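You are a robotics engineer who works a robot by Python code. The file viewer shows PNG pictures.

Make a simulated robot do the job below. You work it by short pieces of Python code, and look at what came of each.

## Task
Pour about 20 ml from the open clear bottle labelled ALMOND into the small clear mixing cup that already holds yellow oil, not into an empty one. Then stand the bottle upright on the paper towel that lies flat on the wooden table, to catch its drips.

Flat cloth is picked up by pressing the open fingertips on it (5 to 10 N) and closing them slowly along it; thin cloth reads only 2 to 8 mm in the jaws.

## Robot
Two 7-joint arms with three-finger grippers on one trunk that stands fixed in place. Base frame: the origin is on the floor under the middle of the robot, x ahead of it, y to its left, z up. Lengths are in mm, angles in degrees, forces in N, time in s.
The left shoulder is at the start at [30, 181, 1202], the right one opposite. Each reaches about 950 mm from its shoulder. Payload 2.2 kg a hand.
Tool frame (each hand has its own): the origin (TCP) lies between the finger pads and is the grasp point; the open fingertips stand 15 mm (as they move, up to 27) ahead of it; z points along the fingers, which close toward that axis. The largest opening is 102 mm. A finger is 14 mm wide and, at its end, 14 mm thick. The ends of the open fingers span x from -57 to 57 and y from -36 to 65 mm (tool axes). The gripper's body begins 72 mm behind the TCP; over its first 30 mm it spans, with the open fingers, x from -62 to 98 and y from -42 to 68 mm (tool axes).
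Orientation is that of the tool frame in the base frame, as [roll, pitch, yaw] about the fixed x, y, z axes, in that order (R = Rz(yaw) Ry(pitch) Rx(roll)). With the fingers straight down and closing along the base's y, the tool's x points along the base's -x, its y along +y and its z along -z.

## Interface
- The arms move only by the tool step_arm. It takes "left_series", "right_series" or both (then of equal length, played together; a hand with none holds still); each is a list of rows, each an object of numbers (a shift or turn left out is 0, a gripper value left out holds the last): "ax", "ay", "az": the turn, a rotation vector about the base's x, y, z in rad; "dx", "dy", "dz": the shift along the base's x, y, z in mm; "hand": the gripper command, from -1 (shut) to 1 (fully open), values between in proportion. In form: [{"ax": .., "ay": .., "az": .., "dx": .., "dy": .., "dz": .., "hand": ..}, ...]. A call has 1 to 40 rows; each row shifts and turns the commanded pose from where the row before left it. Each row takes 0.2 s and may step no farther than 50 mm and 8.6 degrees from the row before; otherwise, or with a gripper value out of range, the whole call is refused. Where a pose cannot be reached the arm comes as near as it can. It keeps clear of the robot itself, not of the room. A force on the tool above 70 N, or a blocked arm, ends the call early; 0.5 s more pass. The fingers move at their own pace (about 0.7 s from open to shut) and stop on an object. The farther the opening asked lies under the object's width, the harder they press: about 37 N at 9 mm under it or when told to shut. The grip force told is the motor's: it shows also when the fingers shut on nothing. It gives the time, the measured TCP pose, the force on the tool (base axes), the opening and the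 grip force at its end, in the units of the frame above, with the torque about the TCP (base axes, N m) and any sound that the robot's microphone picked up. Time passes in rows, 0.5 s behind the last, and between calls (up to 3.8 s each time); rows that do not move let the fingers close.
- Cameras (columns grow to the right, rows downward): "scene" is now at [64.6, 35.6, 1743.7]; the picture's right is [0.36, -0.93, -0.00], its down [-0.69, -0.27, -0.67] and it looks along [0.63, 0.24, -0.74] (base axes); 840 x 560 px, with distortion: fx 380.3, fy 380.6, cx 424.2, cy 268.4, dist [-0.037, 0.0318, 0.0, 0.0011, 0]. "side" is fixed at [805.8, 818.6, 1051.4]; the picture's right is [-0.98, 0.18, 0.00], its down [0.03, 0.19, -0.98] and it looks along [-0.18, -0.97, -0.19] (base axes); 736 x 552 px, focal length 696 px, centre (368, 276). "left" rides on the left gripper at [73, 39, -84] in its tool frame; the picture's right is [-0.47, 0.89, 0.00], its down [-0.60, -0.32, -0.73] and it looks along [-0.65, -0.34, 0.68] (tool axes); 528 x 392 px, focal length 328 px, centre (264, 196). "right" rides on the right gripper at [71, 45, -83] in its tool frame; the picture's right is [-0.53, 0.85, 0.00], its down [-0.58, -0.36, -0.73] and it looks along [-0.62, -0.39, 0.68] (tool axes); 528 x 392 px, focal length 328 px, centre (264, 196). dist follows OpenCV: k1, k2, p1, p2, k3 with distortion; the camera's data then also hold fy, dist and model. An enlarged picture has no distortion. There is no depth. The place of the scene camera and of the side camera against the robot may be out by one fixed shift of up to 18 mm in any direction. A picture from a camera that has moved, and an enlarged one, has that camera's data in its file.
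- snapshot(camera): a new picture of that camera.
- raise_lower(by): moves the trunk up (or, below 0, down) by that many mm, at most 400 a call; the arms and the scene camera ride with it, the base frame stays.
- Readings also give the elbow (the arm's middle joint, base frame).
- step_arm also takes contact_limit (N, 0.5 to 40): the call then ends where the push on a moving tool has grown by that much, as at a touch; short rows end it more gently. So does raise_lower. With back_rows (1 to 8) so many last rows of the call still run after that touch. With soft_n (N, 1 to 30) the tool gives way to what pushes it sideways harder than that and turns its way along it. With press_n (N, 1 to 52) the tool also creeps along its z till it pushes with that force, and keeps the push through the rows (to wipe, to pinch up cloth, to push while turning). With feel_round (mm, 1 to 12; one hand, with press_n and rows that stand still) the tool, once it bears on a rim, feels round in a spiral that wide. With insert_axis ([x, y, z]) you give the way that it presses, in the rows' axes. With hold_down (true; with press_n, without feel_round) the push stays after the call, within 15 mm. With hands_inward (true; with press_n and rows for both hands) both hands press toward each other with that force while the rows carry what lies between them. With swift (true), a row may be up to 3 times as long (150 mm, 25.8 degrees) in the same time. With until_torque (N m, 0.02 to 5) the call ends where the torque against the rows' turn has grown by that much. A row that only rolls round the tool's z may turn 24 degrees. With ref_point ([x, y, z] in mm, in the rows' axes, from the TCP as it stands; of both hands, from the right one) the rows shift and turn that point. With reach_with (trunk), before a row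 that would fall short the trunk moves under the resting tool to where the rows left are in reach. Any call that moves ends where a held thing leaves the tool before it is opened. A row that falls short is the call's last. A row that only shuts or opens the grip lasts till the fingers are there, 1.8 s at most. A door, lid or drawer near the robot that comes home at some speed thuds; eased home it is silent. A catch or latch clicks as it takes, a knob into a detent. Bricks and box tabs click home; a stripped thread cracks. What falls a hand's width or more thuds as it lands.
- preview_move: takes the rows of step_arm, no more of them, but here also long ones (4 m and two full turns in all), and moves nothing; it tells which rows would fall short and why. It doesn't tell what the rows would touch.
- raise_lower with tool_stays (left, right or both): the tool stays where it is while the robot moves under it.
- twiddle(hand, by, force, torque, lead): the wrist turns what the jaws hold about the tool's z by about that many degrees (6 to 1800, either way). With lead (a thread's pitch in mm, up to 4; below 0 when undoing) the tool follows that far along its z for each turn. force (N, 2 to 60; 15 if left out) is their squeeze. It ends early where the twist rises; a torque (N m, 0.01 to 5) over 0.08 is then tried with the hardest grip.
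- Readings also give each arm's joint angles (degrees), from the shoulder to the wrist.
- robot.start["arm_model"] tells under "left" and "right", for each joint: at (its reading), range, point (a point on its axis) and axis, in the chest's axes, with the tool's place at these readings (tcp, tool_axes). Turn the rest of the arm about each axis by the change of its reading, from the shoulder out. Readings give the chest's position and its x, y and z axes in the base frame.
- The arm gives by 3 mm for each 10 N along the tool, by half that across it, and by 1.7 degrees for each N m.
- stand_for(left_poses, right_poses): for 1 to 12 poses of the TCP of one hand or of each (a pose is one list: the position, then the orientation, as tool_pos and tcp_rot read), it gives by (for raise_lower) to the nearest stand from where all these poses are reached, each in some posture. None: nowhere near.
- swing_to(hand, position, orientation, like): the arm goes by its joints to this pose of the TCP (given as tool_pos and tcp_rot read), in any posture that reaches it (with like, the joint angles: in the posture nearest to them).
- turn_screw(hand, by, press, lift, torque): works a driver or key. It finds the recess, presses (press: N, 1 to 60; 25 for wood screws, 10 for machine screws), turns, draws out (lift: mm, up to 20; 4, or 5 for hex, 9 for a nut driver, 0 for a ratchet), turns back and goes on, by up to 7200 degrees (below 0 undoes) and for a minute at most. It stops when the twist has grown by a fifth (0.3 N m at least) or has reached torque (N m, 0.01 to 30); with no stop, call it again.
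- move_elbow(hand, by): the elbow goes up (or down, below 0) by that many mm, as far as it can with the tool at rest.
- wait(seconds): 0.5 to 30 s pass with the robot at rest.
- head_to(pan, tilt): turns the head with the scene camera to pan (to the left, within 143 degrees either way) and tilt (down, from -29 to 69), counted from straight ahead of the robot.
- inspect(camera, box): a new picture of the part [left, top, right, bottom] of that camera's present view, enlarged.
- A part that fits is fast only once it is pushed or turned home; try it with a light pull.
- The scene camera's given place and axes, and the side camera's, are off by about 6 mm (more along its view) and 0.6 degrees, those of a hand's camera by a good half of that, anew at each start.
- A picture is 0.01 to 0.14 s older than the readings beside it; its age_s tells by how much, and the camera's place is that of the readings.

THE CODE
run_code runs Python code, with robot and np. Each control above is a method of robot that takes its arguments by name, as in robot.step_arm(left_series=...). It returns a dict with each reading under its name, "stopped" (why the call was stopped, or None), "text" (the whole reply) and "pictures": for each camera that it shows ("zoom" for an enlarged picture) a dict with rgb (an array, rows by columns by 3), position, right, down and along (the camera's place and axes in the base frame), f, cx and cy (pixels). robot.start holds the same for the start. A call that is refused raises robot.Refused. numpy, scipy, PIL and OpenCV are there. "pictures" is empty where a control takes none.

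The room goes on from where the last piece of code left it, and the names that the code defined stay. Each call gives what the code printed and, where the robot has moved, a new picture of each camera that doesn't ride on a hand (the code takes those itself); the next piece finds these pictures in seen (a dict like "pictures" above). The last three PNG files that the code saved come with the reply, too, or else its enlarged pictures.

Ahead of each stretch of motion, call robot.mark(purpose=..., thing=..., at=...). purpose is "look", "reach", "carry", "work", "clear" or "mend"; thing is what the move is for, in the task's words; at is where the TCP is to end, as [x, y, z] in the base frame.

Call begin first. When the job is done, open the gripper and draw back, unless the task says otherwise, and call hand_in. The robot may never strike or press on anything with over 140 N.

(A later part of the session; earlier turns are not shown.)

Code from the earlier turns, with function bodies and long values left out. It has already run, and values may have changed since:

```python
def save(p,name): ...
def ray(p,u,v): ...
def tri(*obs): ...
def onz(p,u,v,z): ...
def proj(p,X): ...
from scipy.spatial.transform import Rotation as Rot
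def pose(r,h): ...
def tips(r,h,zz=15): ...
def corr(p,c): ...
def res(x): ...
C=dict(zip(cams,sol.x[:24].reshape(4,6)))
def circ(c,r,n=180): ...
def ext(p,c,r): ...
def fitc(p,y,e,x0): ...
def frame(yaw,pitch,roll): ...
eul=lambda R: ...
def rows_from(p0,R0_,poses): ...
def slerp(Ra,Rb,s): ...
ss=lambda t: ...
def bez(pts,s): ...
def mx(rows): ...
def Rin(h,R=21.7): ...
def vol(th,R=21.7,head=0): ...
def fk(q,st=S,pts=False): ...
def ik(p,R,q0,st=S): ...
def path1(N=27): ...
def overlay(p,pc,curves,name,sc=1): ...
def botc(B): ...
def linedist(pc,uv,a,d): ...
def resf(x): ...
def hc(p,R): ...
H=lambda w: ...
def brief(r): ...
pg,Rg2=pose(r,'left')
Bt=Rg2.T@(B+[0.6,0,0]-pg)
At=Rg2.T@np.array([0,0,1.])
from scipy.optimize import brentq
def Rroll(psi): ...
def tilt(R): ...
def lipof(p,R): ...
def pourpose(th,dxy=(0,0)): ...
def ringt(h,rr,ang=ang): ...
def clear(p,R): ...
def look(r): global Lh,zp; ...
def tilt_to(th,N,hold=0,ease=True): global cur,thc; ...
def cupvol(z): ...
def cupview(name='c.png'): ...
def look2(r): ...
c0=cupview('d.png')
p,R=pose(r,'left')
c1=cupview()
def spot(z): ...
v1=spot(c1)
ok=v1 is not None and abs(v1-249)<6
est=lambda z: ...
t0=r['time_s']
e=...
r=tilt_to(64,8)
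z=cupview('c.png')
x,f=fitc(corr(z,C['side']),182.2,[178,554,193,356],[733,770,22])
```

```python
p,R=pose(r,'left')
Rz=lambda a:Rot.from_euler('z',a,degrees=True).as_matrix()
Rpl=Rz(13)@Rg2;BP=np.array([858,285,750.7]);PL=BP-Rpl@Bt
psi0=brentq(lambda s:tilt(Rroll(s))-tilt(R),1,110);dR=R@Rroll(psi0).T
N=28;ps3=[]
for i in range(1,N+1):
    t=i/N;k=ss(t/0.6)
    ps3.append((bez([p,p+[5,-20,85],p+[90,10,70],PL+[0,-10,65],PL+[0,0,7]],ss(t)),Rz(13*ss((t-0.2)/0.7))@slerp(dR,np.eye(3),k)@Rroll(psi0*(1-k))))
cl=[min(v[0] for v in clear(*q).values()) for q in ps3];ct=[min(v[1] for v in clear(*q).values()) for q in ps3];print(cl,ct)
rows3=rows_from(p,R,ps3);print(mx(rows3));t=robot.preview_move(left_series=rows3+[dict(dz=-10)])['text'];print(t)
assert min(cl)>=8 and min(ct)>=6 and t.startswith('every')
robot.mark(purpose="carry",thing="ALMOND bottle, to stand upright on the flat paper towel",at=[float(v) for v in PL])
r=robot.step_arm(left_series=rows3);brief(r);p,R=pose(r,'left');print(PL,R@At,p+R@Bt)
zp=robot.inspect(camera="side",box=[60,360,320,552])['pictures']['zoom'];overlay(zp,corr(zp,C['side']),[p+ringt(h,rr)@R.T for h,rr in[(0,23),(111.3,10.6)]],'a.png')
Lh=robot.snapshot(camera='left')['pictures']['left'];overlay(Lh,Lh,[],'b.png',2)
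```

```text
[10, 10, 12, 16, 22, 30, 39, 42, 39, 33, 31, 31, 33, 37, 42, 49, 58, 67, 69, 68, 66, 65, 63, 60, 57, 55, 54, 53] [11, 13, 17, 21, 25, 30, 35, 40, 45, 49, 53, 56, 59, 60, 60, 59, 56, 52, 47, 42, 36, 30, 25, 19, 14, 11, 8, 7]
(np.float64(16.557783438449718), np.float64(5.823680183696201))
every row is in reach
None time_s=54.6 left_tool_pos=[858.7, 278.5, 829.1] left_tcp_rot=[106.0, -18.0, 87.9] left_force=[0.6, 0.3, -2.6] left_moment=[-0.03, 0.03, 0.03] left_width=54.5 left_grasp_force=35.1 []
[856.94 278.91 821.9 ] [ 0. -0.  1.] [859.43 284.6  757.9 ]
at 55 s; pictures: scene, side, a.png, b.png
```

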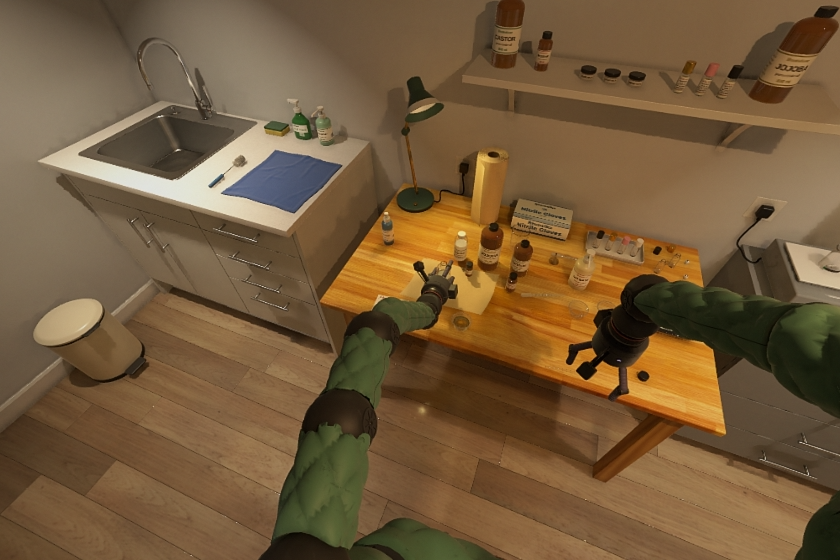

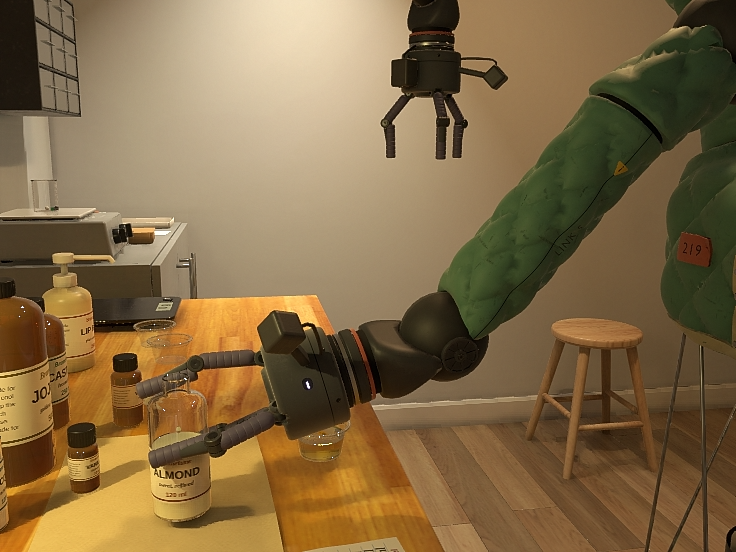

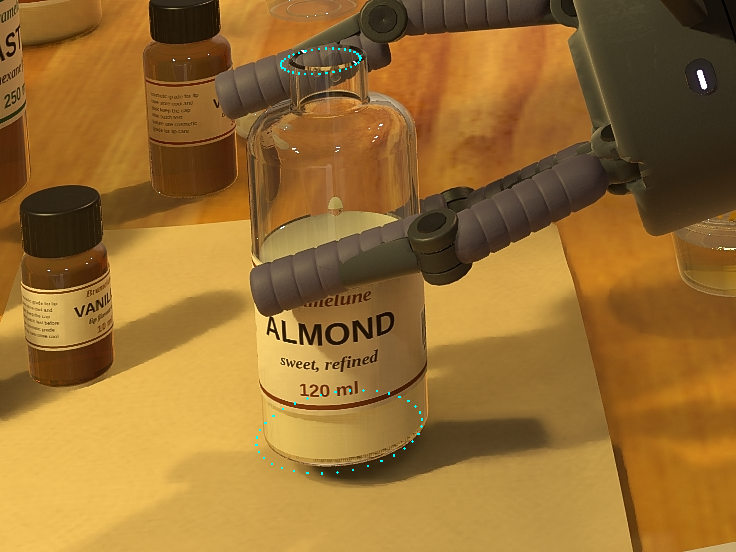

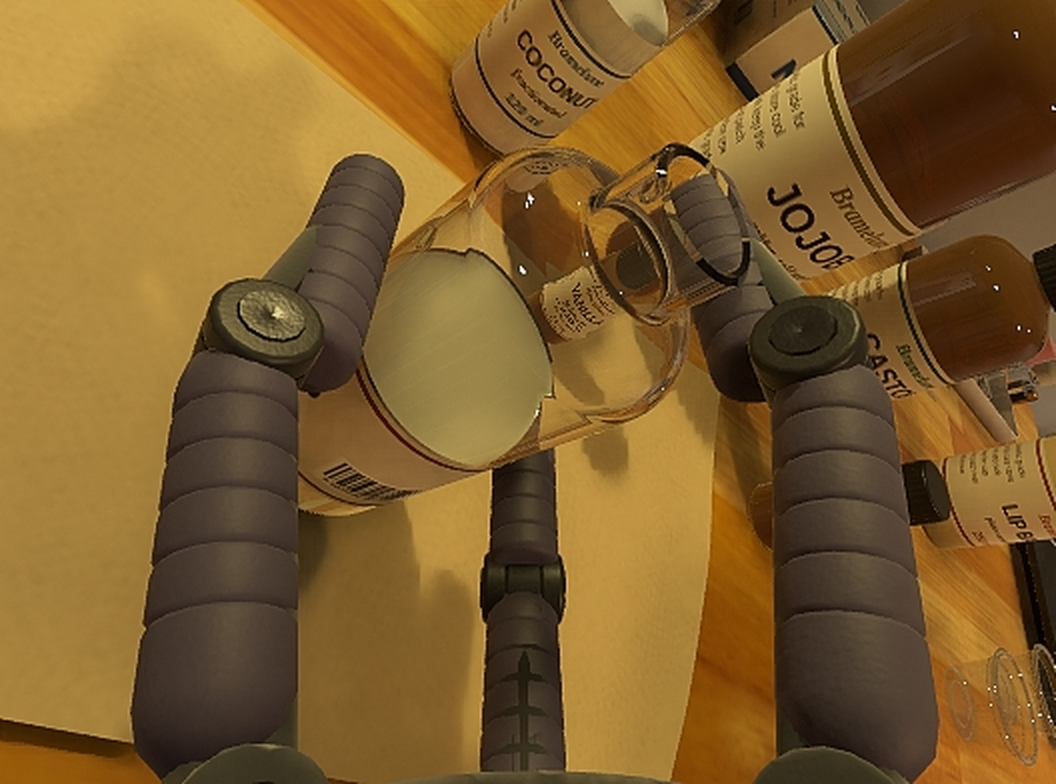

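```python
r=robot.step_arm(left_series=[dict(dz=-2),dict(dz=-2),dict(dz=-1.5)]+[dict(dz=-0.8)]*8,contact_limit=3);brief(r);print(r['text'][:300])
save(robot.inspect(camera="side",box=[60,360,320,552])['pictures']['zoom'],'a.png')
```

```text
stopped in row 11 (left hand): the force on the tool changed by as much as was asked; the commanded pose now lies on the row's line, as far along as the tool got time_s=57.4 left_tool_pos=[857.6, 279.2, 821.3] left_tcp_rot=[105.9, -18.1, 87.9] left_force=[-0.3, -0.4, 0.5] left_moment=[0.04, 0.02, 0.01] left_width=54.5 left_grasp_force=35.4 []
time_s: 57.4
left_tool_pos: [857.6, 279.2, 821.3]
left_tcp_rot: [105.9, -18.1, 87.9]
left_force: [-0.3, -0.4, 0.5]
left_moment: [0.04, 0.02, 0.01]
left_width: 54.5
left_grasp_force: 35.4
left_joint angles: [17.5, 89.9, -0.4, 48.8, -15.8, -36.3, -118.7]
left_elbow: [386.4, 274.0, 1129.8]
right_tool_p
at 57 s; pictures: scene, side, a.png
```

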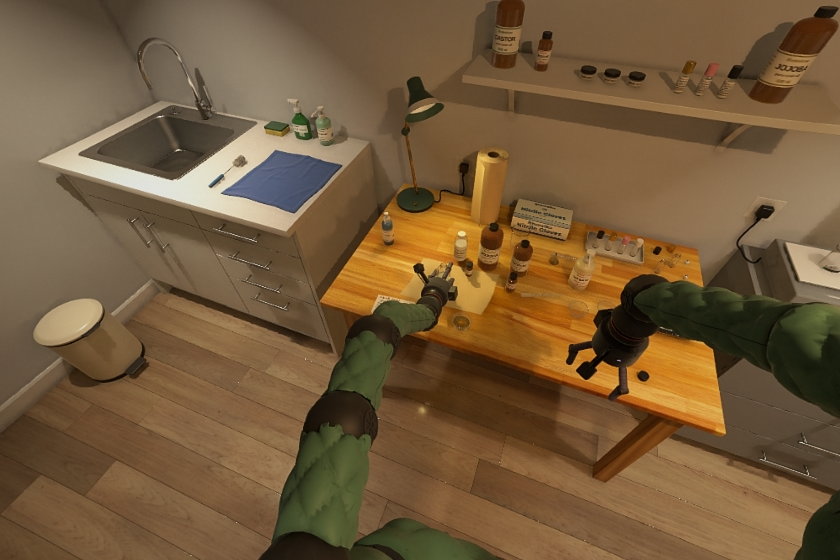

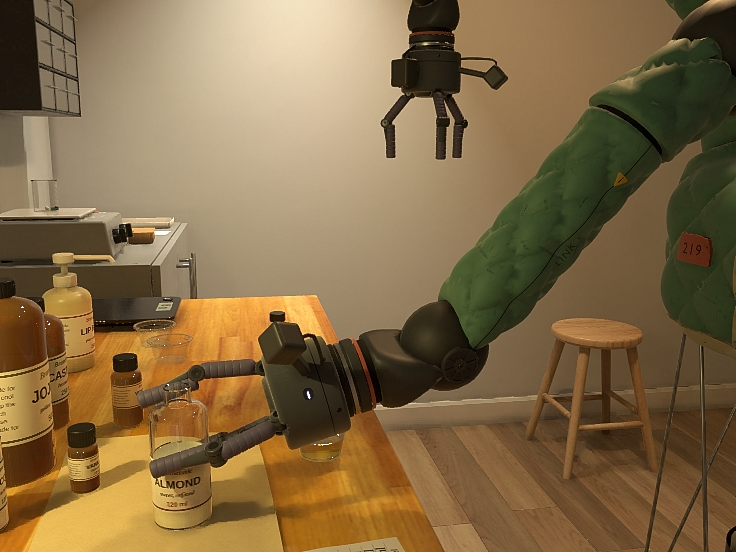

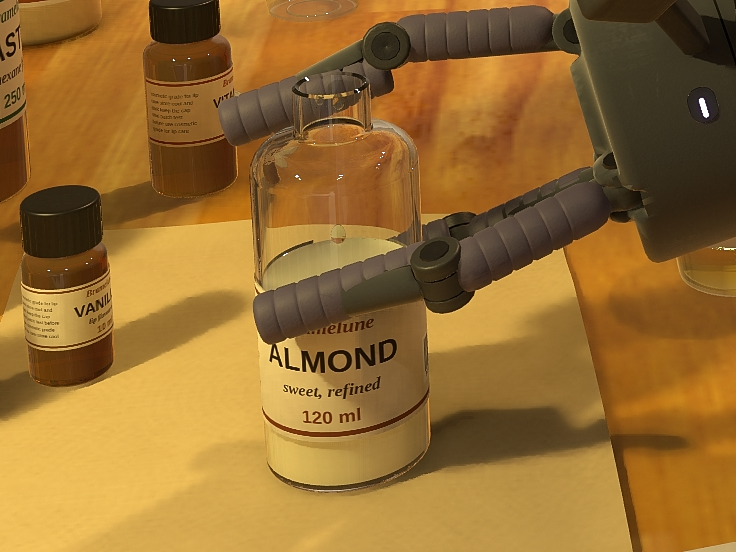

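```python
p,R=pose(r,'left');zz_=R[:,2];END=p-175*zz_+[0,8,70]
robot.mark(purpose="clear",thing="ALMOND bottle on the paper towel",at=[float(v) for v in END])
N=14
ps=[(p,R,H(w)) for w in(57,64,76,88,88)]+[(bez([p,p-90*zz_,p-150*zz_,END],ss(i/N)),R,H(88+13*ss(i/N))) for i in range(1,N+1)]
r=robot.step_arm(left_series=rows_from(p,R,ps));brief(r)
zf=robot.inspect(camera="side",box=[120,378,245,538])['pictures']['zoom'];save(zf,'a.png')
save(robot.inspect(camera="scene",box=[390,235,550,355])['pictures']['zoom'],'b.png')
cupview();
```

```text
None time_s=62.2 left_tool_pos=[688.8, 278.0, 937.6] left_tcp_rot=[105.7, -18.3, 88.1] left_force=[-1.4, -0.2, 0.9] left_moment=[0.0, 0.0, -0.01] left_width=98.1 left_grasp_force=0.1 []
at 62 s; pictures: scene, side, a.png, b.png, c.png
```

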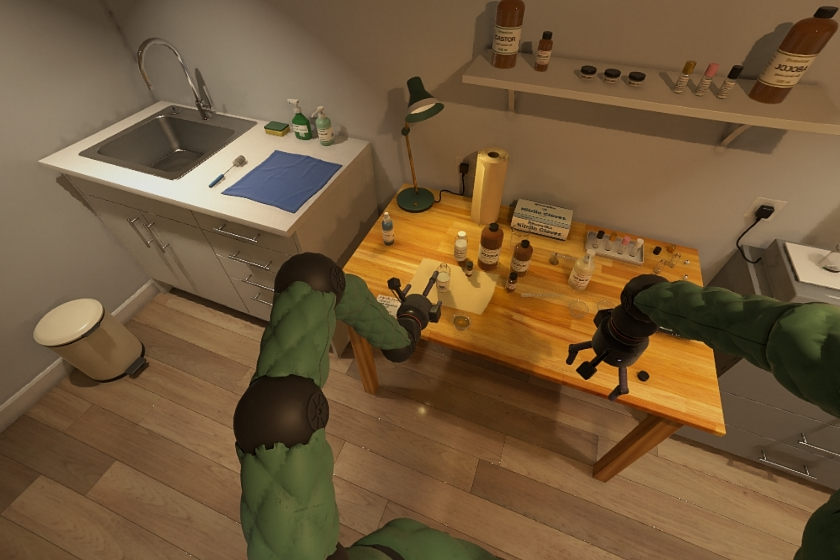

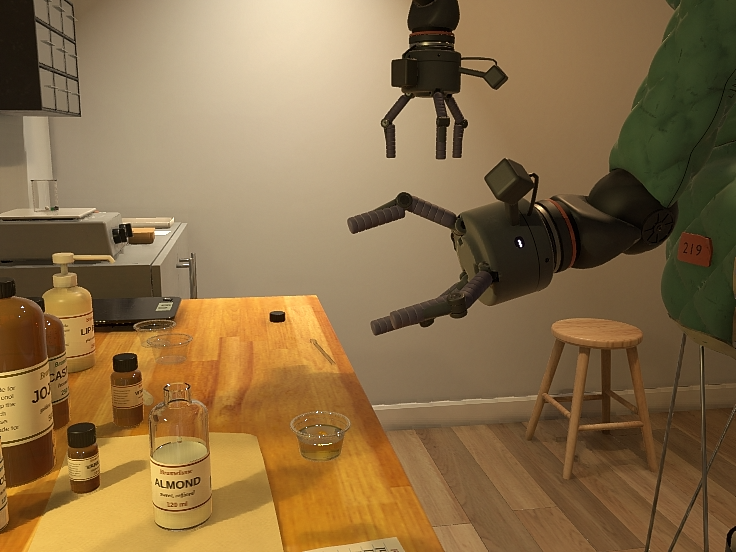

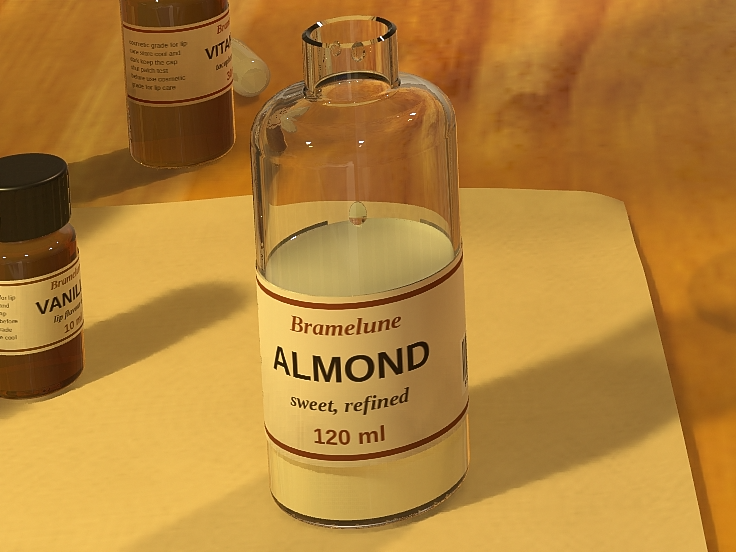

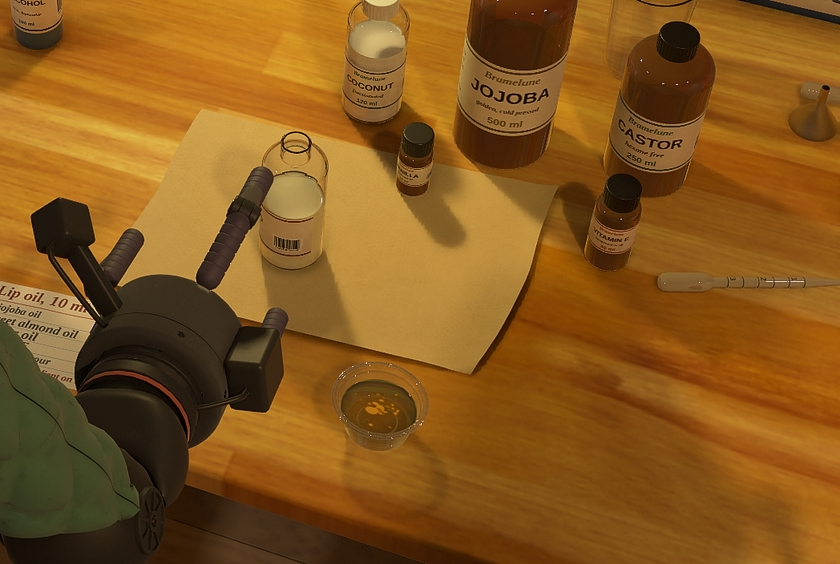

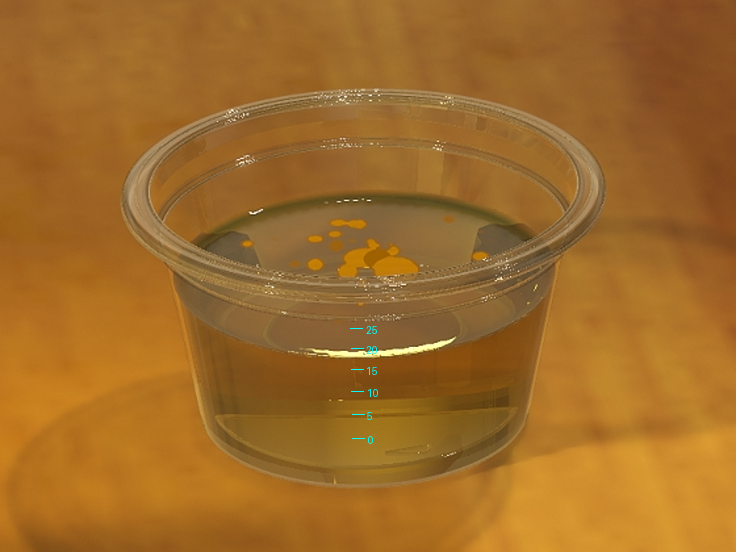

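Request:
hand_in()

```text
Handed in.
```

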